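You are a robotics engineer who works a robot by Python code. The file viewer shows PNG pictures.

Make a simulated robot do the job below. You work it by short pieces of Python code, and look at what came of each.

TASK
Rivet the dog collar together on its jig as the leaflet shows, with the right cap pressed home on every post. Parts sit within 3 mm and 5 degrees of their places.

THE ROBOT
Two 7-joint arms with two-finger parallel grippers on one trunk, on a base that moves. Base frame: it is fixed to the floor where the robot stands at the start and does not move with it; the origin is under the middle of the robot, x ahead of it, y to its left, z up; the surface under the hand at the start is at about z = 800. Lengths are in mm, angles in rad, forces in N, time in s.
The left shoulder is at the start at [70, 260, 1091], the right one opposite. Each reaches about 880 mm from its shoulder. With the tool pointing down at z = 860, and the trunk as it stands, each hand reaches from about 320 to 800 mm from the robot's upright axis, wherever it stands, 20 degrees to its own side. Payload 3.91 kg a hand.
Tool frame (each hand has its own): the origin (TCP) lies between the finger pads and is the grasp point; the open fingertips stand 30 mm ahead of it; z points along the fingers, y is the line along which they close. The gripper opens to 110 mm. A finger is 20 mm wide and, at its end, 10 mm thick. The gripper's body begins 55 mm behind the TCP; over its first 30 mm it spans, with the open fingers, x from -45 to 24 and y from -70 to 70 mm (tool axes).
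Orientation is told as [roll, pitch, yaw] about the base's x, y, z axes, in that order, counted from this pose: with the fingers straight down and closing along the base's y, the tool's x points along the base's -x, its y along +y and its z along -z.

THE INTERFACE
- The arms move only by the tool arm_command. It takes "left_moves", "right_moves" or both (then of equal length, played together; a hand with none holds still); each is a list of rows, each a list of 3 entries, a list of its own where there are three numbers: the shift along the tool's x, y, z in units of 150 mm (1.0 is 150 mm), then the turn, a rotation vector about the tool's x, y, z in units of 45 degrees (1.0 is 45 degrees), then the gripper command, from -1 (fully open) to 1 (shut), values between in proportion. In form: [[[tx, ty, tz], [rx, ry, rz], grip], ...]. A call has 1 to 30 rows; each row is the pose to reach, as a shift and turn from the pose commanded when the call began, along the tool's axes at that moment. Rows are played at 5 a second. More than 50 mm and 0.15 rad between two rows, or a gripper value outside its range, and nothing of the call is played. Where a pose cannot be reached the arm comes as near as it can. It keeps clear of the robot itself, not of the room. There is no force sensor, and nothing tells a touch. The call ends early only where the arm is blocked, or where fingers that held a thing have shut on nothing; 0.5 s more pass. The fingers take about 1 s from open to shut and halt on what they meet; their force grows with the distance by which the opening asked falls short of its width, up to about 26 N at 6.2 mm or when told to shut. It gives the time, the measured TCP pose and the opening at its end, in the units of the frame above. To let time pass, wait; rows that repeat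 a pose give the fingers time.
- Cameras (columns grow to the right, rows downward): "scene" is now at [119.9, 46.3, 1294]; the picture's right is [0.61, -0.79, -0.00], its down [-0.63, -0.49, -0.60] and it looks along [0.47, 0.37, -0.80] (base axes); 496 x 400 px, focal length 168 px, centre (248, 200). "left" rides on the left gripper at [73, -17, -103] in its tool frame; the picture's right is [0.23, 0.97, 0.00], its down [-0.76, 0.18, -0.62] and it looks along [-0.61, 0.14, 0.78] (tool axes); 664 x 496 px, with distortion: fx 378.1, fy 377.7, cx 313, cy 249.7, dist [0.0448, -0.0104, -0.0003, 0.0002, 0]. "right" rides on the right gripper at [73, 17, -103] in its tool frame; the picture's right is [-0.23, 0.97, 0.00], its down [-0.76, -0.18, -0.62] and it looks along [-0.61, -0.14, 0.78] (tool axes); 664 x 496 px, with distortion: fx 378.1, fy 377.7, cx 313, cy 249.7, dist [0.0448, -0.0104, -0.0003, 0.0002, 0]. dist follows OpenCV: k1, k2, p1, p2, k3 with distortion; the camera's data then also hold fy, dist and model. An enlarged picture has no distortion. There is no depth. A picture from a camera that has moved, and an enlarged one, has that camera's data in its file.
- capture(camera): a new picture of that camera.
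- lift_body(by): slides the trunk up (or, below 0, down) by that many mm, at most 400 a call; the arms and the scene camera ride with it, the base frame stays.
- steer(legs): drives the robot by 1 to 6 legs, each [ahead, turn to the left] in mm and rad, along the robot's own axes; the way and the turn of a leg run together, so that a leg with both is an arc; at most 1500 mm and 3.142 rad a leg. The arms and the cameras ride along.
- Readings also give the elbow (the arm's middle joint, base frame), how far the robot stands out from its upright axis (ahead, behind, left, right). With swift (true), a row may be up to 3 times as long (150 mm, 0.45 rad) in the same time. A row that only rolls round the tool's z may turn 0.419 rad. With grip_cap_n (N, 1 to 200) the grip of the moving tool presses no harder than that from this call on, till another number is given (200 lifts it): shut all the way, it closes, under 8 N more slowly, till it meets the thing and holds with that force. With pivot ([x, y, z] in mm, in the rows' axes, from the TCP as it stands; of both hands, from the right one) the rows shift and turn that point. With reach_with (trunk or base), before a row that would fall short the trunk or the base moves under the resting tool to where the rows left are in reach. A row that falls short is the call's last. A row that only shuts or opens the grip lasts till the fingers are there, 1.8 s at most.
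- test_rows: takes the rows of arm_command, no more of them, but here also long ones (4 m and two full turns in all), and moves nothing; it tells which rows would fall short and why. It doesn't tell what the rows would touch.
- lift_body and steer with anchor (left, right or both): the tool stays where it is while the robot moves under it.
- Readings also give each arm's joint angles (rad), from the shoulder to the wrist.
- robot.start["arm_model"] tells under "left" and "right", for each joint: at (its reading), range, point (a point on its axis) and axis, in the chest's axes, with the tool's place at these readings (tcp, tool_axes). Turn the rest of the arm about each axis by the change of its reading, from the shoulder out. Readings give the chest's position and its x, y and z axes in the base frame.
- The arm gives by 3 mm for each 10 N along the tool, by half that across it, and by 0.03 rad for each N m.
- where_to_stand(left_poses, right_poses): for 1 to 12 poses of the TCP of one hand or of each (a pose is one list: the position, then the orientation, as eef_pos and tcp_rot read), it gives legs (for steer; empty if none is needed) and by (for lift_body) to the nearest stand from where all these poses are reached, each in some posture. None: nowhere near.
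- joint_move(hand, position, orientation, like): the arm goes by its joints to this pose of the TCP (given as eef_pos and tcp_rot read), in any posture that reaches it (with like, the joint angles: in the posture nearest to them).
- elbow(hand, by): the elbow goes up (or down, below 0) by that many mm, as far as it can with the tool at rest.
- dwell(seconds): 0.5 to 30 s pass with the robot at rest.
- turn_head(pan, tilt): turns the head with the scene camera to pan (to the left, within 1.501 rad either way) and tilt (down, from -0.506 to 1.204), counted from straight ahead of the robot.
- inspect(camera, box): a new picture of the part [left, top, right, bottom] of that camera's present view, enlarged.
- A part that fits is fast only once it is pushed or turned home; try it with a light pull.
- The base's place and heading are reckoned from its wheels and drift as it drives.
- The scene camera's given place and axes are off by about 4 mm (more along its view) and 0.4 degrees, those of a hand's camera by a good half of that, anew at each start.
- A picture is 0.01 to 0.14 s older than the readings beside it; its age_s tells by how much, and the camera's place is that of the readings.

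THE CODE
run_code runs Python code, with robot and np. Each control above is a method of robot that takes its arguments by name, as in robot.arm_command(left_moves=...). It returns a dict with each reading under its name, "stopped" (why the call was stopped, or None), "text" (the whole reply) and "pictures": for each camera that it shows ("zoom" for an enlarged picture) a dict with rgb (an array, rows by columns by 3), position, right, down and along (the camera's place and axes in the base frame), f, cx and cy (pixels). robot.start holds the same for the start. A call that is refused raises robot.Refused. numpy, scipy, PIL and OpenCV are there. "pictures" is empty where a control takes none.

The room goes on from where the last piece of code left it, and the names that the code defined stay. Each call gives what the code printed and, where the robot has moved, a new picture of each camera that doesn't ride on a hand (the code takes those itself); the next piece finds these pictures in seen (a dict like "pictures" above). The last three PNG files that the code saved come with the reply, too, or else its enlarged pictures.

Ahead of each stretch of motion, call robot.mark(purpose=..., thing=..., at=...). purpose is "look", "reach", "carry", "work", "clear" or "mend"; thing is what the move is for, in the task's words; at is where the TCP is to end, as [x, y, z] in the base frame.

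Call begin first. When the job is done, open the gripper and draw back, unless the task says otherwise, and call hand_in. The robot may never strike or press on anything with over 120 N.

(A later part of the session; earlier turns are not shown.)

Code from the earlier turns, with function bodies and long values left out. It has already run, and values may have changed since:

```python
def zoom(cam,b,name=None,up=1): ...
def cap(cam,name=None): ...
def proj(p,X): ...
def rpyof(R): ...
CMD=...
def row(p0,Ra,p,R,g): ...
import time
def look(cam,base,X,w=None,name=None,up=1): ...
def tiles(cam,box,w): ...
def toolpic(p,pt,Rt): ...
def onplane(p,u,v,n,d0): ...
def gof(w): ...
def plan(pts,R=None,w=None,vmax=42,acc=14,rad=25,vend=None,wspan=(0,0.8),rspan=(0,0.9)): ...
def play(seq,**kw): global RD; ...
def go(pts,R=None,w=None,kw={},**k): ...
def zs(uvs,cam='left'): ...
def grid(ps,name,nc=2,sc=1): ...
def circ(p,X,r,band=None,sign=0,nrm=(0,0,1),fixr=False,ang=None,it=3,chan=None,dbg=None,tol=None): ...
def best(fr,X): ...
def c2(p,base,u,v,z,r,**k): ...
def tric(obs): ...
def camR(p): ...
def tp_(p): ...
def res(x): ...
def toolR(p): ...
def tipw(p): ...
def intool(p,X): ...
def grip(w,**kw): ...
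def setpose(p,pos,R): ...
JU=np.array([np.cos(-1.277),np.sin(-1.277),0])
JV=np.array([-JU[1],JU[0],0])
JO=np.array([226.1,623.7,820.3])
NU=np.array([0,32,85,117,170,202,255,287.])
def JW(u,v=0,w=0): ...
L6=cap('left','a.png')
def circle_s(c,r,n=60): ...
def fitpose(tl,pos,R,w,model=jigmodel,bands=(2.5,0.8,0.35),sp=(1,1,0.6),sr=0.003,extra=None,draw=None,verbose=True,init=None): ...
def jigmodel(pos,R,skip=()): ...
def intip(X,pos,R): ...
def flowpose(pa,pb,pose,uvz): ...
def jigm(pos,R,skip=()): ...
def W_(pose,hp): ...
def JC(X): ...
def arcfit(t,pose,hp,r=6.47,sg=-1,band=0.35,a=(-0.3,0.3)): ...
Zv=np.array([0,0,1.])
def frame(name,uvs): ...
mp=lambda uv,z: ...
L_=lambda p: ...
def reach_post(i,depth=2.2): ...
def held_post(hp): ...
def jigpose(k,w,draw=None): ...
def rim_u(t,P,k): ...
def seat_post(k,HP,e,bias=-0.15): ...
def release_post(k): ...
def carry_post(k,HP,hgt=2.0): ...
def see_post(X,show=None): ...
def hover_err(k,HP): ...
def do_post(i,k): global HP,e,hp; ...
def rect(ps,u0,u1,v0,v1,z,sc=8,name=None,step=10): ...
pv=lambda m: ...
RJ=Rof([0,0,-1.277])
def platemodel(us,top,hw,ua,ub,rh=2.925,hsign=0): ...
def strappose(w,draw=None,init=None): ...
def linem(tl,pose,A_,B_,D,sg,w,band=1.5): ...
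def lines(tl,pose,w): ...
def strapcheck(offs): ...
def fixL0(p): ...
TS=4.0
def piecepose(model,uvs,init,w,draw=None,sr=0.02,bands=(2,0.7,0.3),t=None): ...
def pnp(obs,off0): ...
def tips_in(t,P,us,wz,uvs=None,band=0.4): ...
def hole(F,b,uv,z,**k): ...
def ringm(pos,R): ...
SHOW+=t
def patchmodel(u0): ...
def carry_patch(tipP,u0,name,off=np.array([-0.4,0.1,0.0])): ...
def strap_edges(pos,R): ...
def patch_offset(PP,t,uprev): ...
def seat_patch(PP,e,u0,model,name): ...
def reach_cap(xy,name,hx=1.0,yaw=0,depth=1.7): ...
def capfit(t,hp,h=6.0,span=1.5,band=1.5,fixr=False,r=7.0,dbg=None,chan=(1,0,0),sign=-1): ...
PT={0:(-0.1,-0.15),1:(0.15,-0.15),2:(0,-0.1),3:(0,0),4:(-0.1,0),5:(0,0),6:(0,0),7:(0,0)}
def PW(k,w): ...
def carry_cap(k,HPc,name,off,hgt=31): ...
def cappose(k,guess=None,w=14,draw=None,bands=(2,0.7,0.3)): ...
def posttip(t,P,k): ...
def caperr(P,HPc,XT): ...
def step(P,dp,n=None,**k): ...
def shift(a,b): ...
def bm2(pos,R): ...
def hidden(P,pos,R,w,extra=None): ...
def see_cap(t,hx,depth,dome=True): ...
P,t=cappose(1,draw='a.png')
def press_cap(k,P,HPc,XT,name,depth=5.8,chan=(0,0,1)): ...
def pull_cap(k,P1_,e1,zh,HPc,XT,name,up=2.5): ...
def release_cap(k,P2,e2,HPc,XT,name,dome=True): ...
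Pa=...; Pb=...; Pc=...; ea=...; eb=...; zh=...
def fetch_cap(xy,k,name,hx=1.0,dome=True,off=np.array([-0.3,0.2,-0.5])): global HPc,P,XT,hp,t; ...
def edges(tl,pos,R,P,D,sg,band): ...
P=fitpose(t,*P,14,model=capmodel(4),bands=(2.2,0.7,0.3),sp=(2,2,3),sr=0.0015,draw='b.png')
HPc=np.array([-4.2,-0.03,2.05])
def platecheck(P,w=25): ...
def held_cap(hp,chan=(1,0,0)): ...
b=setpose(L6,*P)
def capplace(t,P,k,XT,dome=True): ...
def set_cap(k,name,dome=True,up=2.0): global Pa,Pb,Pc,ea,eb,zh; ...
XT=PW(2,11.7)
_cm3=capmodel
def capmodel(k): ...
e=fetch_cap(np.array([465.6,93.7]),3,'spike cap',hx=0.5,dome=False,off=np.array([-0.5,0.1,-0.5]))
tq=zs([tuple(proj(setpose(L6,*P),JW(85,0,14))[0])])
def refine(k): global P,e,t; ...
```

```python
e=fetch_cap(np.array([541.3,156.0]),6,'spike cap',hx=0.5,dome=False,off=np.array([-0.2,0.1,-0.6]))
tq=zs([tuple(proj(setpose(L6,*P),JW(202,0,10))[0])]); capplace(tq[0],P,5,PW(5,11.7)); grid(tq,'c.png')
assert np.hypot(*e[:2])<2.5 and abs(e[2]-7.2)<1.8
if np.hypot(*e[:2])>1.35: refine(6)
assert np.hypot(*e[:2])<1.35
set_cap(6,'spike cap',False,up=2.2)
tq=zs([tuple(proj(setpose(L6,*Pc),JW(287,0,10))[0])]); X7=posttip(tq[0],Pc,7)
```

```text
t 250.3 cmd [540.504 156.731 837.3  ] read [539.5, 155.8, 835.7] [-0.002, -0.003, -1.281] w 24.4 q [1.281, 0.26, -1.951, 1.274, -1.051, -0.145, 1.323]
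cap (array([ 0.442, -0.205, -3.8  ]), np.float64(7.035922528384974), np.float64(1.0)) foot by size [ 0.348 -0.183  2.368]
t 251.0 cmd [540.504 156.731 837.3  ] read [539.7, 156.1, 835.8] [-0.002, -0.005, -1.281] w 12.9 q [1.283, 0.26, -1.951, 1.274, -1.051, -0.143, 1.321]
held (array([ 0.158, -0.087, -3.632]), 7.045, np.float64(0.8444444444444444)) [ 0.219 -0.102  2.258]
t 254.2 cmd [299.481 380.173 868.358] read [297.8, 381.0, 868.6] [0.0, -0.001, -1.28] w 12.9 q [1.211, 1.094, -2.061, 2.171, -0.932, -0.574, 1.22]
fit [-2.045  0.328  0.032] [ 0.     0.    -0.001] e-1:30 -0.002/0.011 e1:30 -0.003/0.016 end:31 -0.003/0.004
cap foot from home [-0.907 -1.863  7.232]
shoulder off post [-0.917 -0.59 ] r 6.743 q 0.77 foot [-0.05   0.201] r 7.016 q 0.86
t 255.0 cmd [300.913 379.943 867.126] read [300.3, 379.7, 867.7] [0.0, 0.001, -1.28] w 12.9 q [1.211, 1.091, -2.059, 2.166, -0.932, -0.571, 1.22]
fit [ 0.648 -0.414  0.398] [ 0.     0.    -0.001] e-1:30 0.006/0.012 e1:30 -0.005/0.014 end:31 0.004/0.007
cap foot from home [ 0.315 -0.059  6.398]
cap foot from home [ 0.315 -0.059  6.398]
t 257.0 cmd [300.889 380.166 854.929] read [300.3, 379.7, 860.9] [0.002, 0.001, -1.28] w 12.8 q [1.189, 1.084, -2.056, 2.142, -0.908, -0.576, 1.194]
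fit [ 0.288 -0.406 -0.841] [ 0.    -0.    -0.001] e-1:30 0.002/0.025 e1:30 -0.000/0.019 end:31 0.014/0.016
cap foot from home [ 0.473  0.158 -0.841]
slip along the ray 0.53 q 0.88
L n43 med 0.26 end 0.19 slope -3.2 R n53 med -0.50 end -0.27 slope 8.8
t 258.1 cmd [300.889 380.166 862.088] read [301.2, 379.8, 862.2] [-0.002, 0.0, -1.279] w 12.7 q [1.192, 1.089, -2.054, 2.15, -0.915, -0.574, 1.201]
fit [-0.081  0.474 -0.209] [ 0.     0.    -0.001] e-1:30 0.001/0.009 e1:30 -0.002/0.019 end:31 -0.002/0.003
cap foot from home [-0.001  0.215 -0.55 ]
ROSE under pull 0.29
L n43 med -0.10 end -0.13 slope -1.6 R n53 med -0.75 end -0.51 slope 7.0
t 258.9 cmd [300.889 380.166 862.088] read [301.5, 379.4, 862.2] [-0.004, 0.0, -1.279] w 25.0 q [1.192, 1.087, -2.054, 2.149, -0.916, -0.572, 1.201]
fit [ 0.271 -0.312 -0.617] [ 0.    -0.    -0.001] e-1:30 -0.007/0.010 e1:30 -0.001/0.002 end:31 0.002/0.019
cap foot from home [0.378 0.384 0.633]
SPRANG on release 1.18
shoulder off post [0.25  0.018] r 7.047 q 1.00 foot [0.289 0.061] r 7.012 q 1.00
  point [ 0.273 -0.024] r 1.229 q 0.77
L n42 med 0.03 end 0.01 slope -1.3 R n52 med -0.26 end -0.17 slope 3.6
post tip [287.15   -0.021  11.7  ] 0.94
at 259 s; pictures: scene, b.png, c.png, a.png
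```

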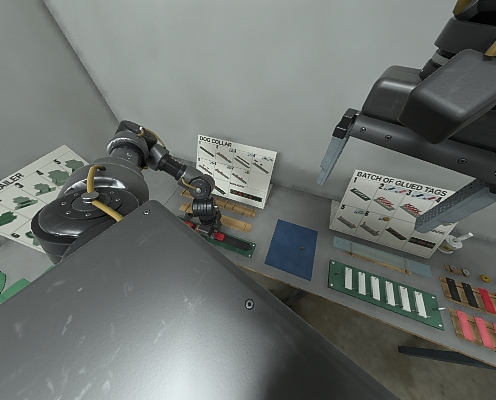

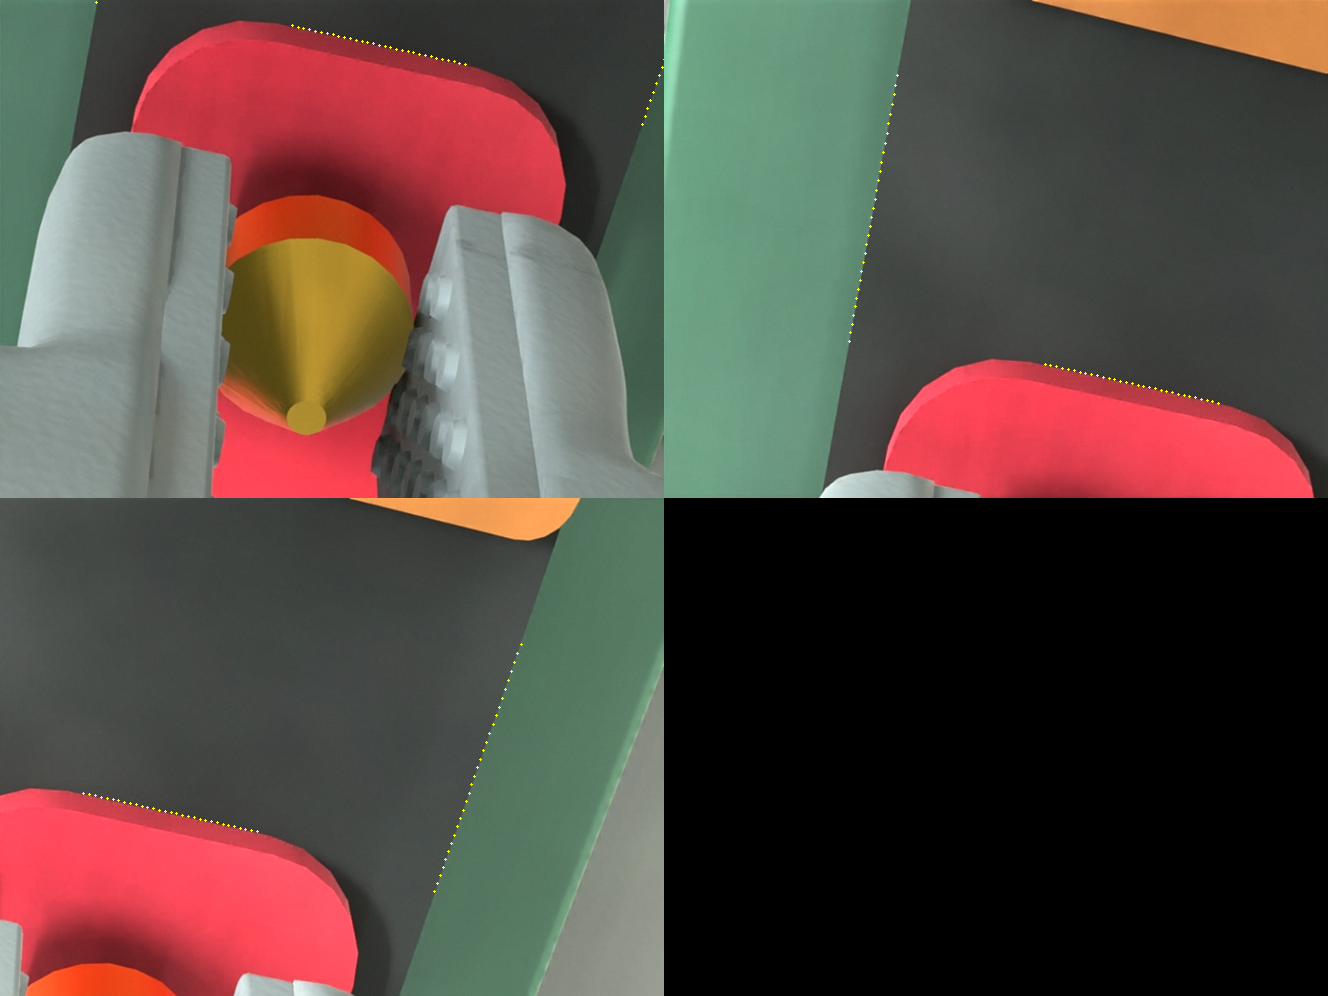

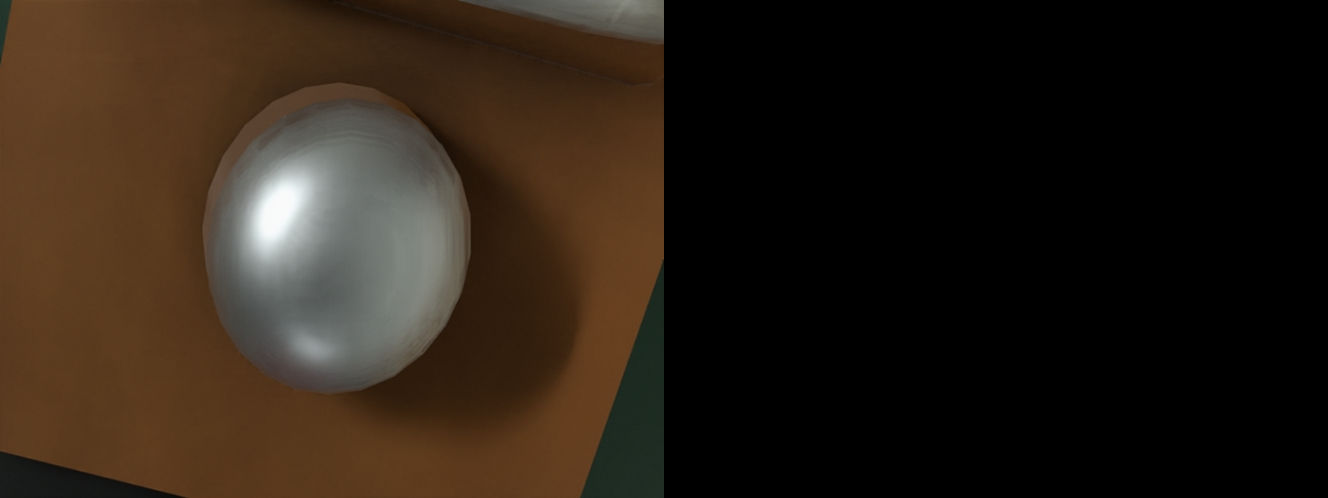

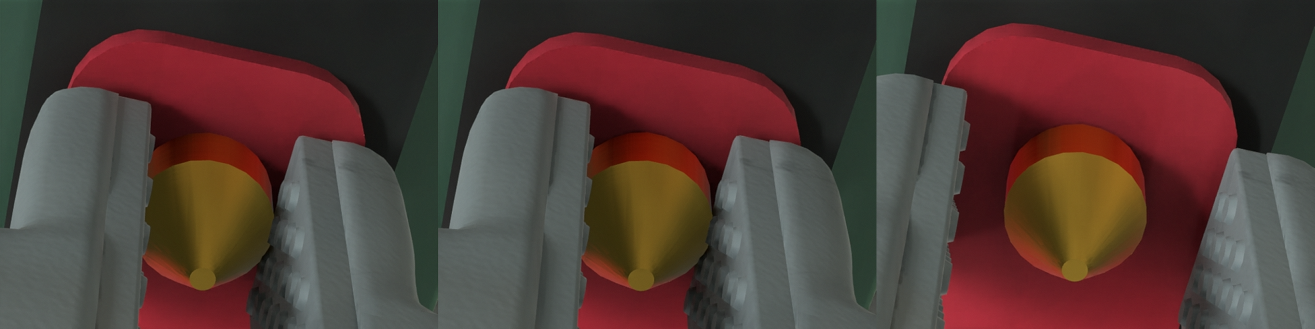

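```python
PT[7]=(0.1,0)
e=fetch_cap(np.array([503.6,24.8]),7,'spike cap',hx=0.5,dome=False,off=np.array([-0.4,-0.2,-0.5]))
tq=zs([tuple(proj(setpose(L6,*P),JW(255,0,14))[0])]); capplace(tq[0],P,6,PW(6,11.7),False)
assert np.hypot(*e[:2])<2.5 and abs(e[2]-7.2)<1.8
if np.hypot(*e[:2])>1.35: refine(7)
assert np.hypot(*e[:2])<1.35
set_cap(7,'spike cap',False,up=2.0)
```

```text
t 262.6 cmd [502.804  25.531 837.3  ] read [501.2, 26.6, 835.7] [-0.004, 0.0, -1.28] w 25.0 q [1.251, -0.026, -1.95, 1.187, -1.11, -0.168, 1.527]
cap (array([ 0.189,  0.059, -3.8  ]), np.float64(7.059891554563264), np.float64(1.0)) foot by size [0.344 0.021 1.925]
t 263.4 cmd [502.804  25.531 837.3  ] read [501.5, 26.7, 836.0] [-0.004, 0.0, -1.279] w 13.0 q [1.251, -0.024, -1.95, 1.187, -1.11, -0.166, 1.527]
held (array([ 0.487, -0.067, -4.075]), 7.045, np.float64(0.8555555555555555)) [ 0.588 -0.091  1.745]
t 267.1 cmd [309.189 349.009 867.745] read [307.6, 351.1, 867.3] [-0.004, 0.0, -1.279] w 12.9 q [1.204, 0.991, -2.037, 2.175, -0.99, -0.586, 1.344]
fit [-0.768  0.336 -0.759] [ 0.     0.    -0.002] e-1:38 0.007/0.010 e1:42 -0.005/0.011 end:31 0.004/0.012
cap foot from home [-0.545 -0.637  6.441]
shoulder off post [ 0.196 -0.006] r 7.059 q 1.00 foot [-0.144 -0.024] r 6.846 q 0.71
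  point [ 0.197 -0.074] r 1.219 q 0.70
cap foot from home [-0.545 -0.637  6.441]
t 269.0 cmd [309.726 348.773 855.504] read [308.0, 348.4, 860.9] [-0.002, 0.002, -1.28] w 12.9 q [1.187, 0.984, -2.033, 2.15, -0.974, -0.592, 1.325]
fit [0.062 0.121 0.151] [ 0.     0.    -0.002] e-1:39 0.008/0.011 e1:42 -0.004/0.016 end:31 -0.001/0.009
cap foot from home [-0.09   0.095  0.151]
slip along the ray 0.00 q 0.89
L n43 med 0.08 end 0.08 slope 0.0 R n53 med -0.25 end -0.17 slope 3.0
t 270.0 cmd [309.726 348.773 863.456] read [310.1, 348.1, 863.3] [-0.004, 0.0, -1.28] w 13.0 q [1.194, 0.986, -2.032, 2.161, -0.984, -0.588, 1.337]
fit [ 0.174 -0.29   0.115] [ 0.     0.    -0.002] e-1:38 0.006/0.015 e1:42 0.004/0.023 end:31 0.006/0.013
cap foot from home [0.246 0.178 0.767]
ROSE under pull 0.62
L n43 med -0.04 end -0.04 slope 0.3 R n53 med -0.86 end -0.81 slope 2.2
t 270.8 cmd [309.726 348.773 863.456] read [310.7, 349.2, 864.5] [-0.005, 0.0, -1.276] w 25.0 q [1.194, 0.988, -2.03, 2.162, -0.986, -0.585, 1.335]
fit [0.275 0.422 0.778] [ 0.     0.    -0.001] e-1:37 0.000/0.001 e1:45 0.003/0.012 end:31 -0.001/0.002
cap foot from home [-0.071  0.563  3.345]
SPRANG on release 2.58
shoulder off post [ 0.021 -0.348] r 7.035 q 1.00 foot [ 0.031 -0.302] r 7.001 q 1.00
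  point [ 0.041 -0.42 ] r 1.223 q 0.78
L n42 med -0.30 end -0.31 slope 0.3 R n52 med 0.12 end 0.18 slope 2.0
at 271 s; pictures: scene, b.png, a.png
```

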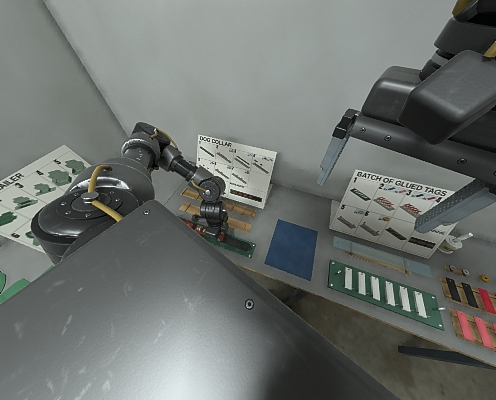

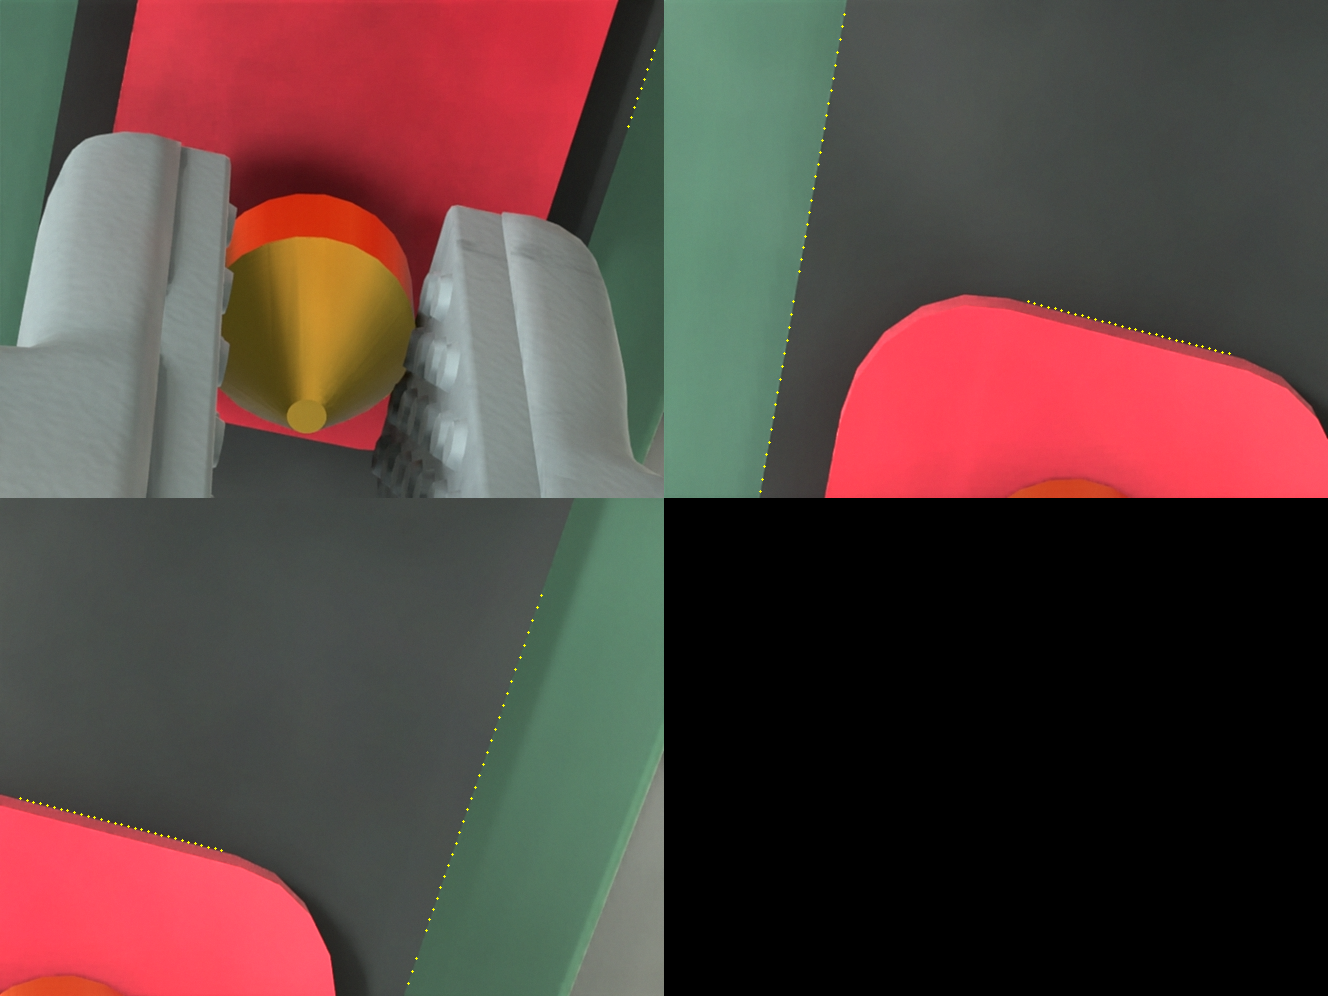

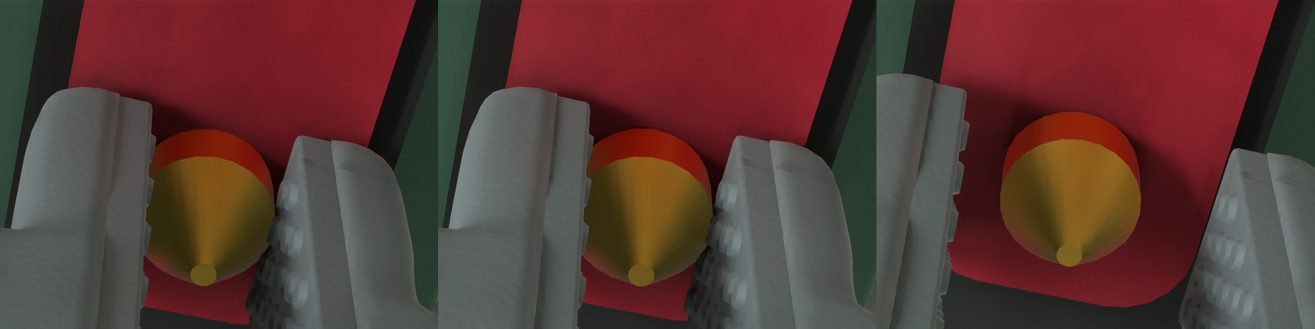

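```python
p=CMD['left'][0]; tgt=JW(10,70,310)
seq=plan([p+Zv*90,tgt],w=110,rad=45,wspan=(0.08,0.7))
tx_=robot.test_rows(left_moves=[row(*CMD['left'],a,b,gof(c)) for a,b,c in seq])['text']; print(tx_); assert 'every row' in tx_
robot.mark(purpose='clear',thing='finished dog collar',at=L_(tgt))
play(seq); time.sleep(0.5)
Lf=cap('left','a.png'); Pf=(CMD['left'][0]+[-0.5,0,0],RJ); b=setpose(Lf,*Pf)
tf=zs([tuple(q) for q in proj(b,np.array([JW(u,0,7) for u in (-15,40,100,170,250,310)]))])
rect([setpose(t,*Pf) for t in tf[::-1]],-45,360,-42,42,JO[2]+7,3.6,'b.png',20)
zoom('scene',[178,200,325,285],'c.png',2);
```

```text
left hand would fall short: row 8, 9, 10, 11, 12, 13 (row 8: joint 5 at its end (1 is at the shoulder); short by 5.0 mm and 0.0 rad; another posture of the arm reaches the last pose; with reach_with the robot looks for a place from which the rows are in reach)
Traceback (most recent call last):
  File "code98", line 4, in <module>
    tx_=robot.test_rows(left_moves=[row(*CMD['left'],a,b,gof(c)) for a,b,c in seq])['text']; print(tx_); assert 'every row' in tx_
                                                                                                                ^^^^^^^^^^^^^^^^^^
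AssertionError
at 271 s; pictures: scene
```

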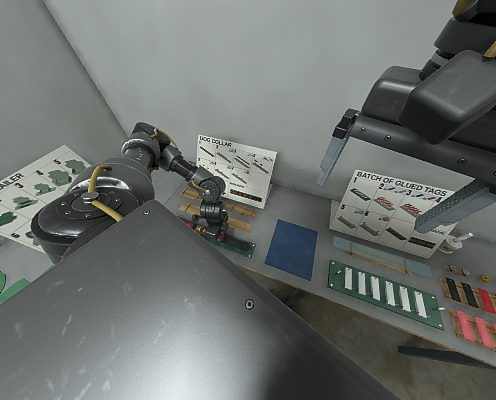

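```python
p=CMD['left'][0]
for u,v,w_ in ((0,60,260),(0,50,230),(0,50,200),(0,40,170)):
    tgt=JW(u,v,w_); seq=plan([p+Zv*70,tgt],w=110,rad=35,wspan=(0.08,0.7))
    tx_=robot.test_rows(left_moves=[row(*CMD['left'],a,b,gof(c)) for a,b,c in seq])['text']; print(w_,tx_[:60])
    if 'every row' in tx_: break
assert 'every row' in tx_
robot.mark(purpose='clear',thing='finished dog collar',at=L_(tgt))
play(seq); time.sleep(0.5)
Lf=cap('left','a.png'); Pf=(CMD['left'][0]+[-0.5,0,0],RJ); b=setpose(Lf,*Pf)
tf=zs([tuple(q) for q in proj(b,np.array([JW(u,0,7) for u in (-20,25,70,120,180,260)]))])
rect([setpose(t,*Pf) for t in tf[::-1]],-45,340,-42,42,JO[2]+7,3.6,'b.png',20)
zoom('scene',[178,200,325,285],'c.png',2);
```

```text
260 every row is in reach
t 273.9 cmd [ 283.529  641.075 1080.3  ] read [282.9, 641.3, 1080.4] [-0.002, -0.007, -1.281] w 109.9 q [1.021, 1.763, -1.129, 1.871, -1.436, 0.072, 0.428]
at 274 s; pictures: scene, a.png, b.png, c.png
```

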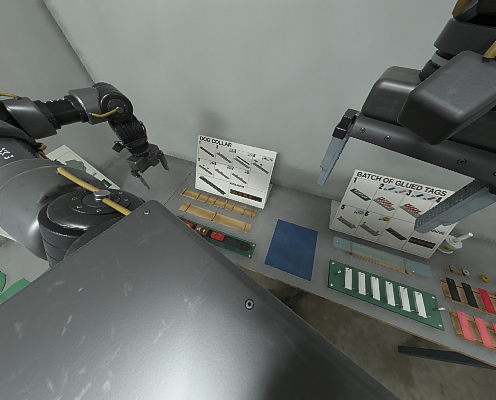

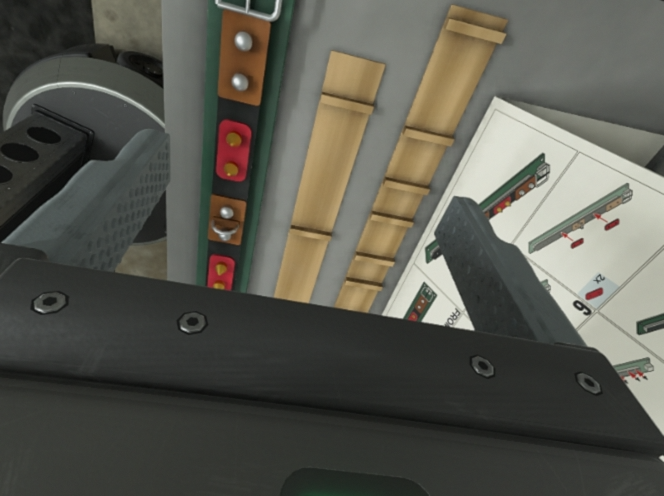

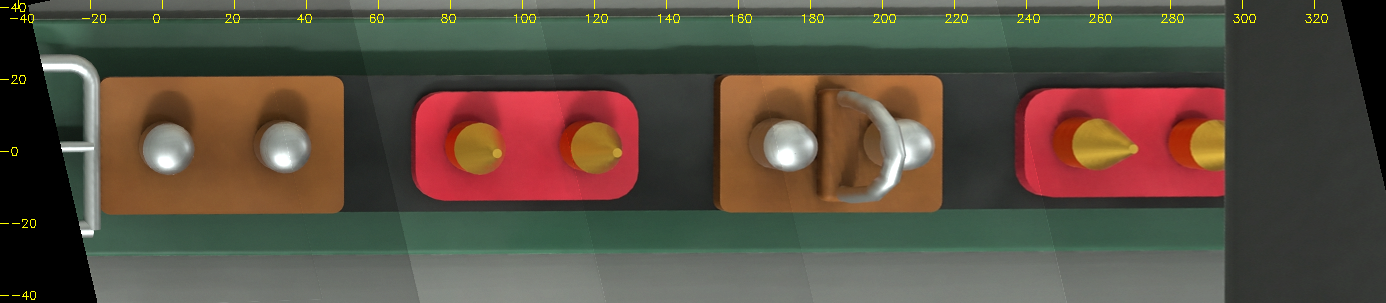

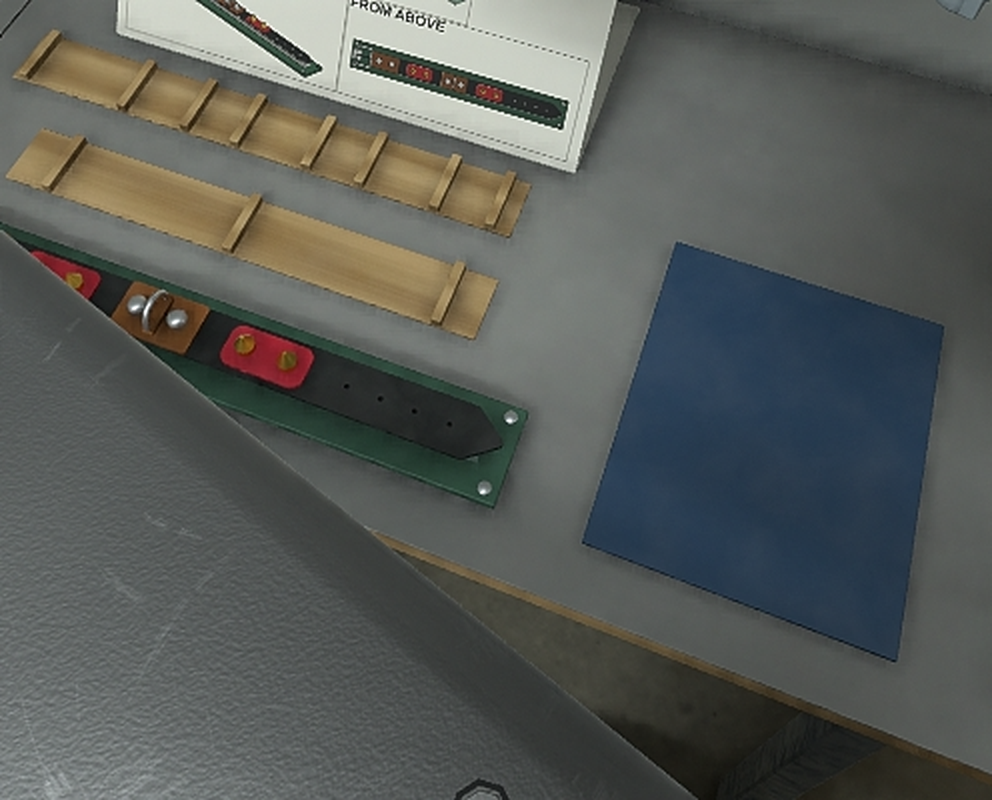

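Request:
hand_in()

```text
Handed in.
```

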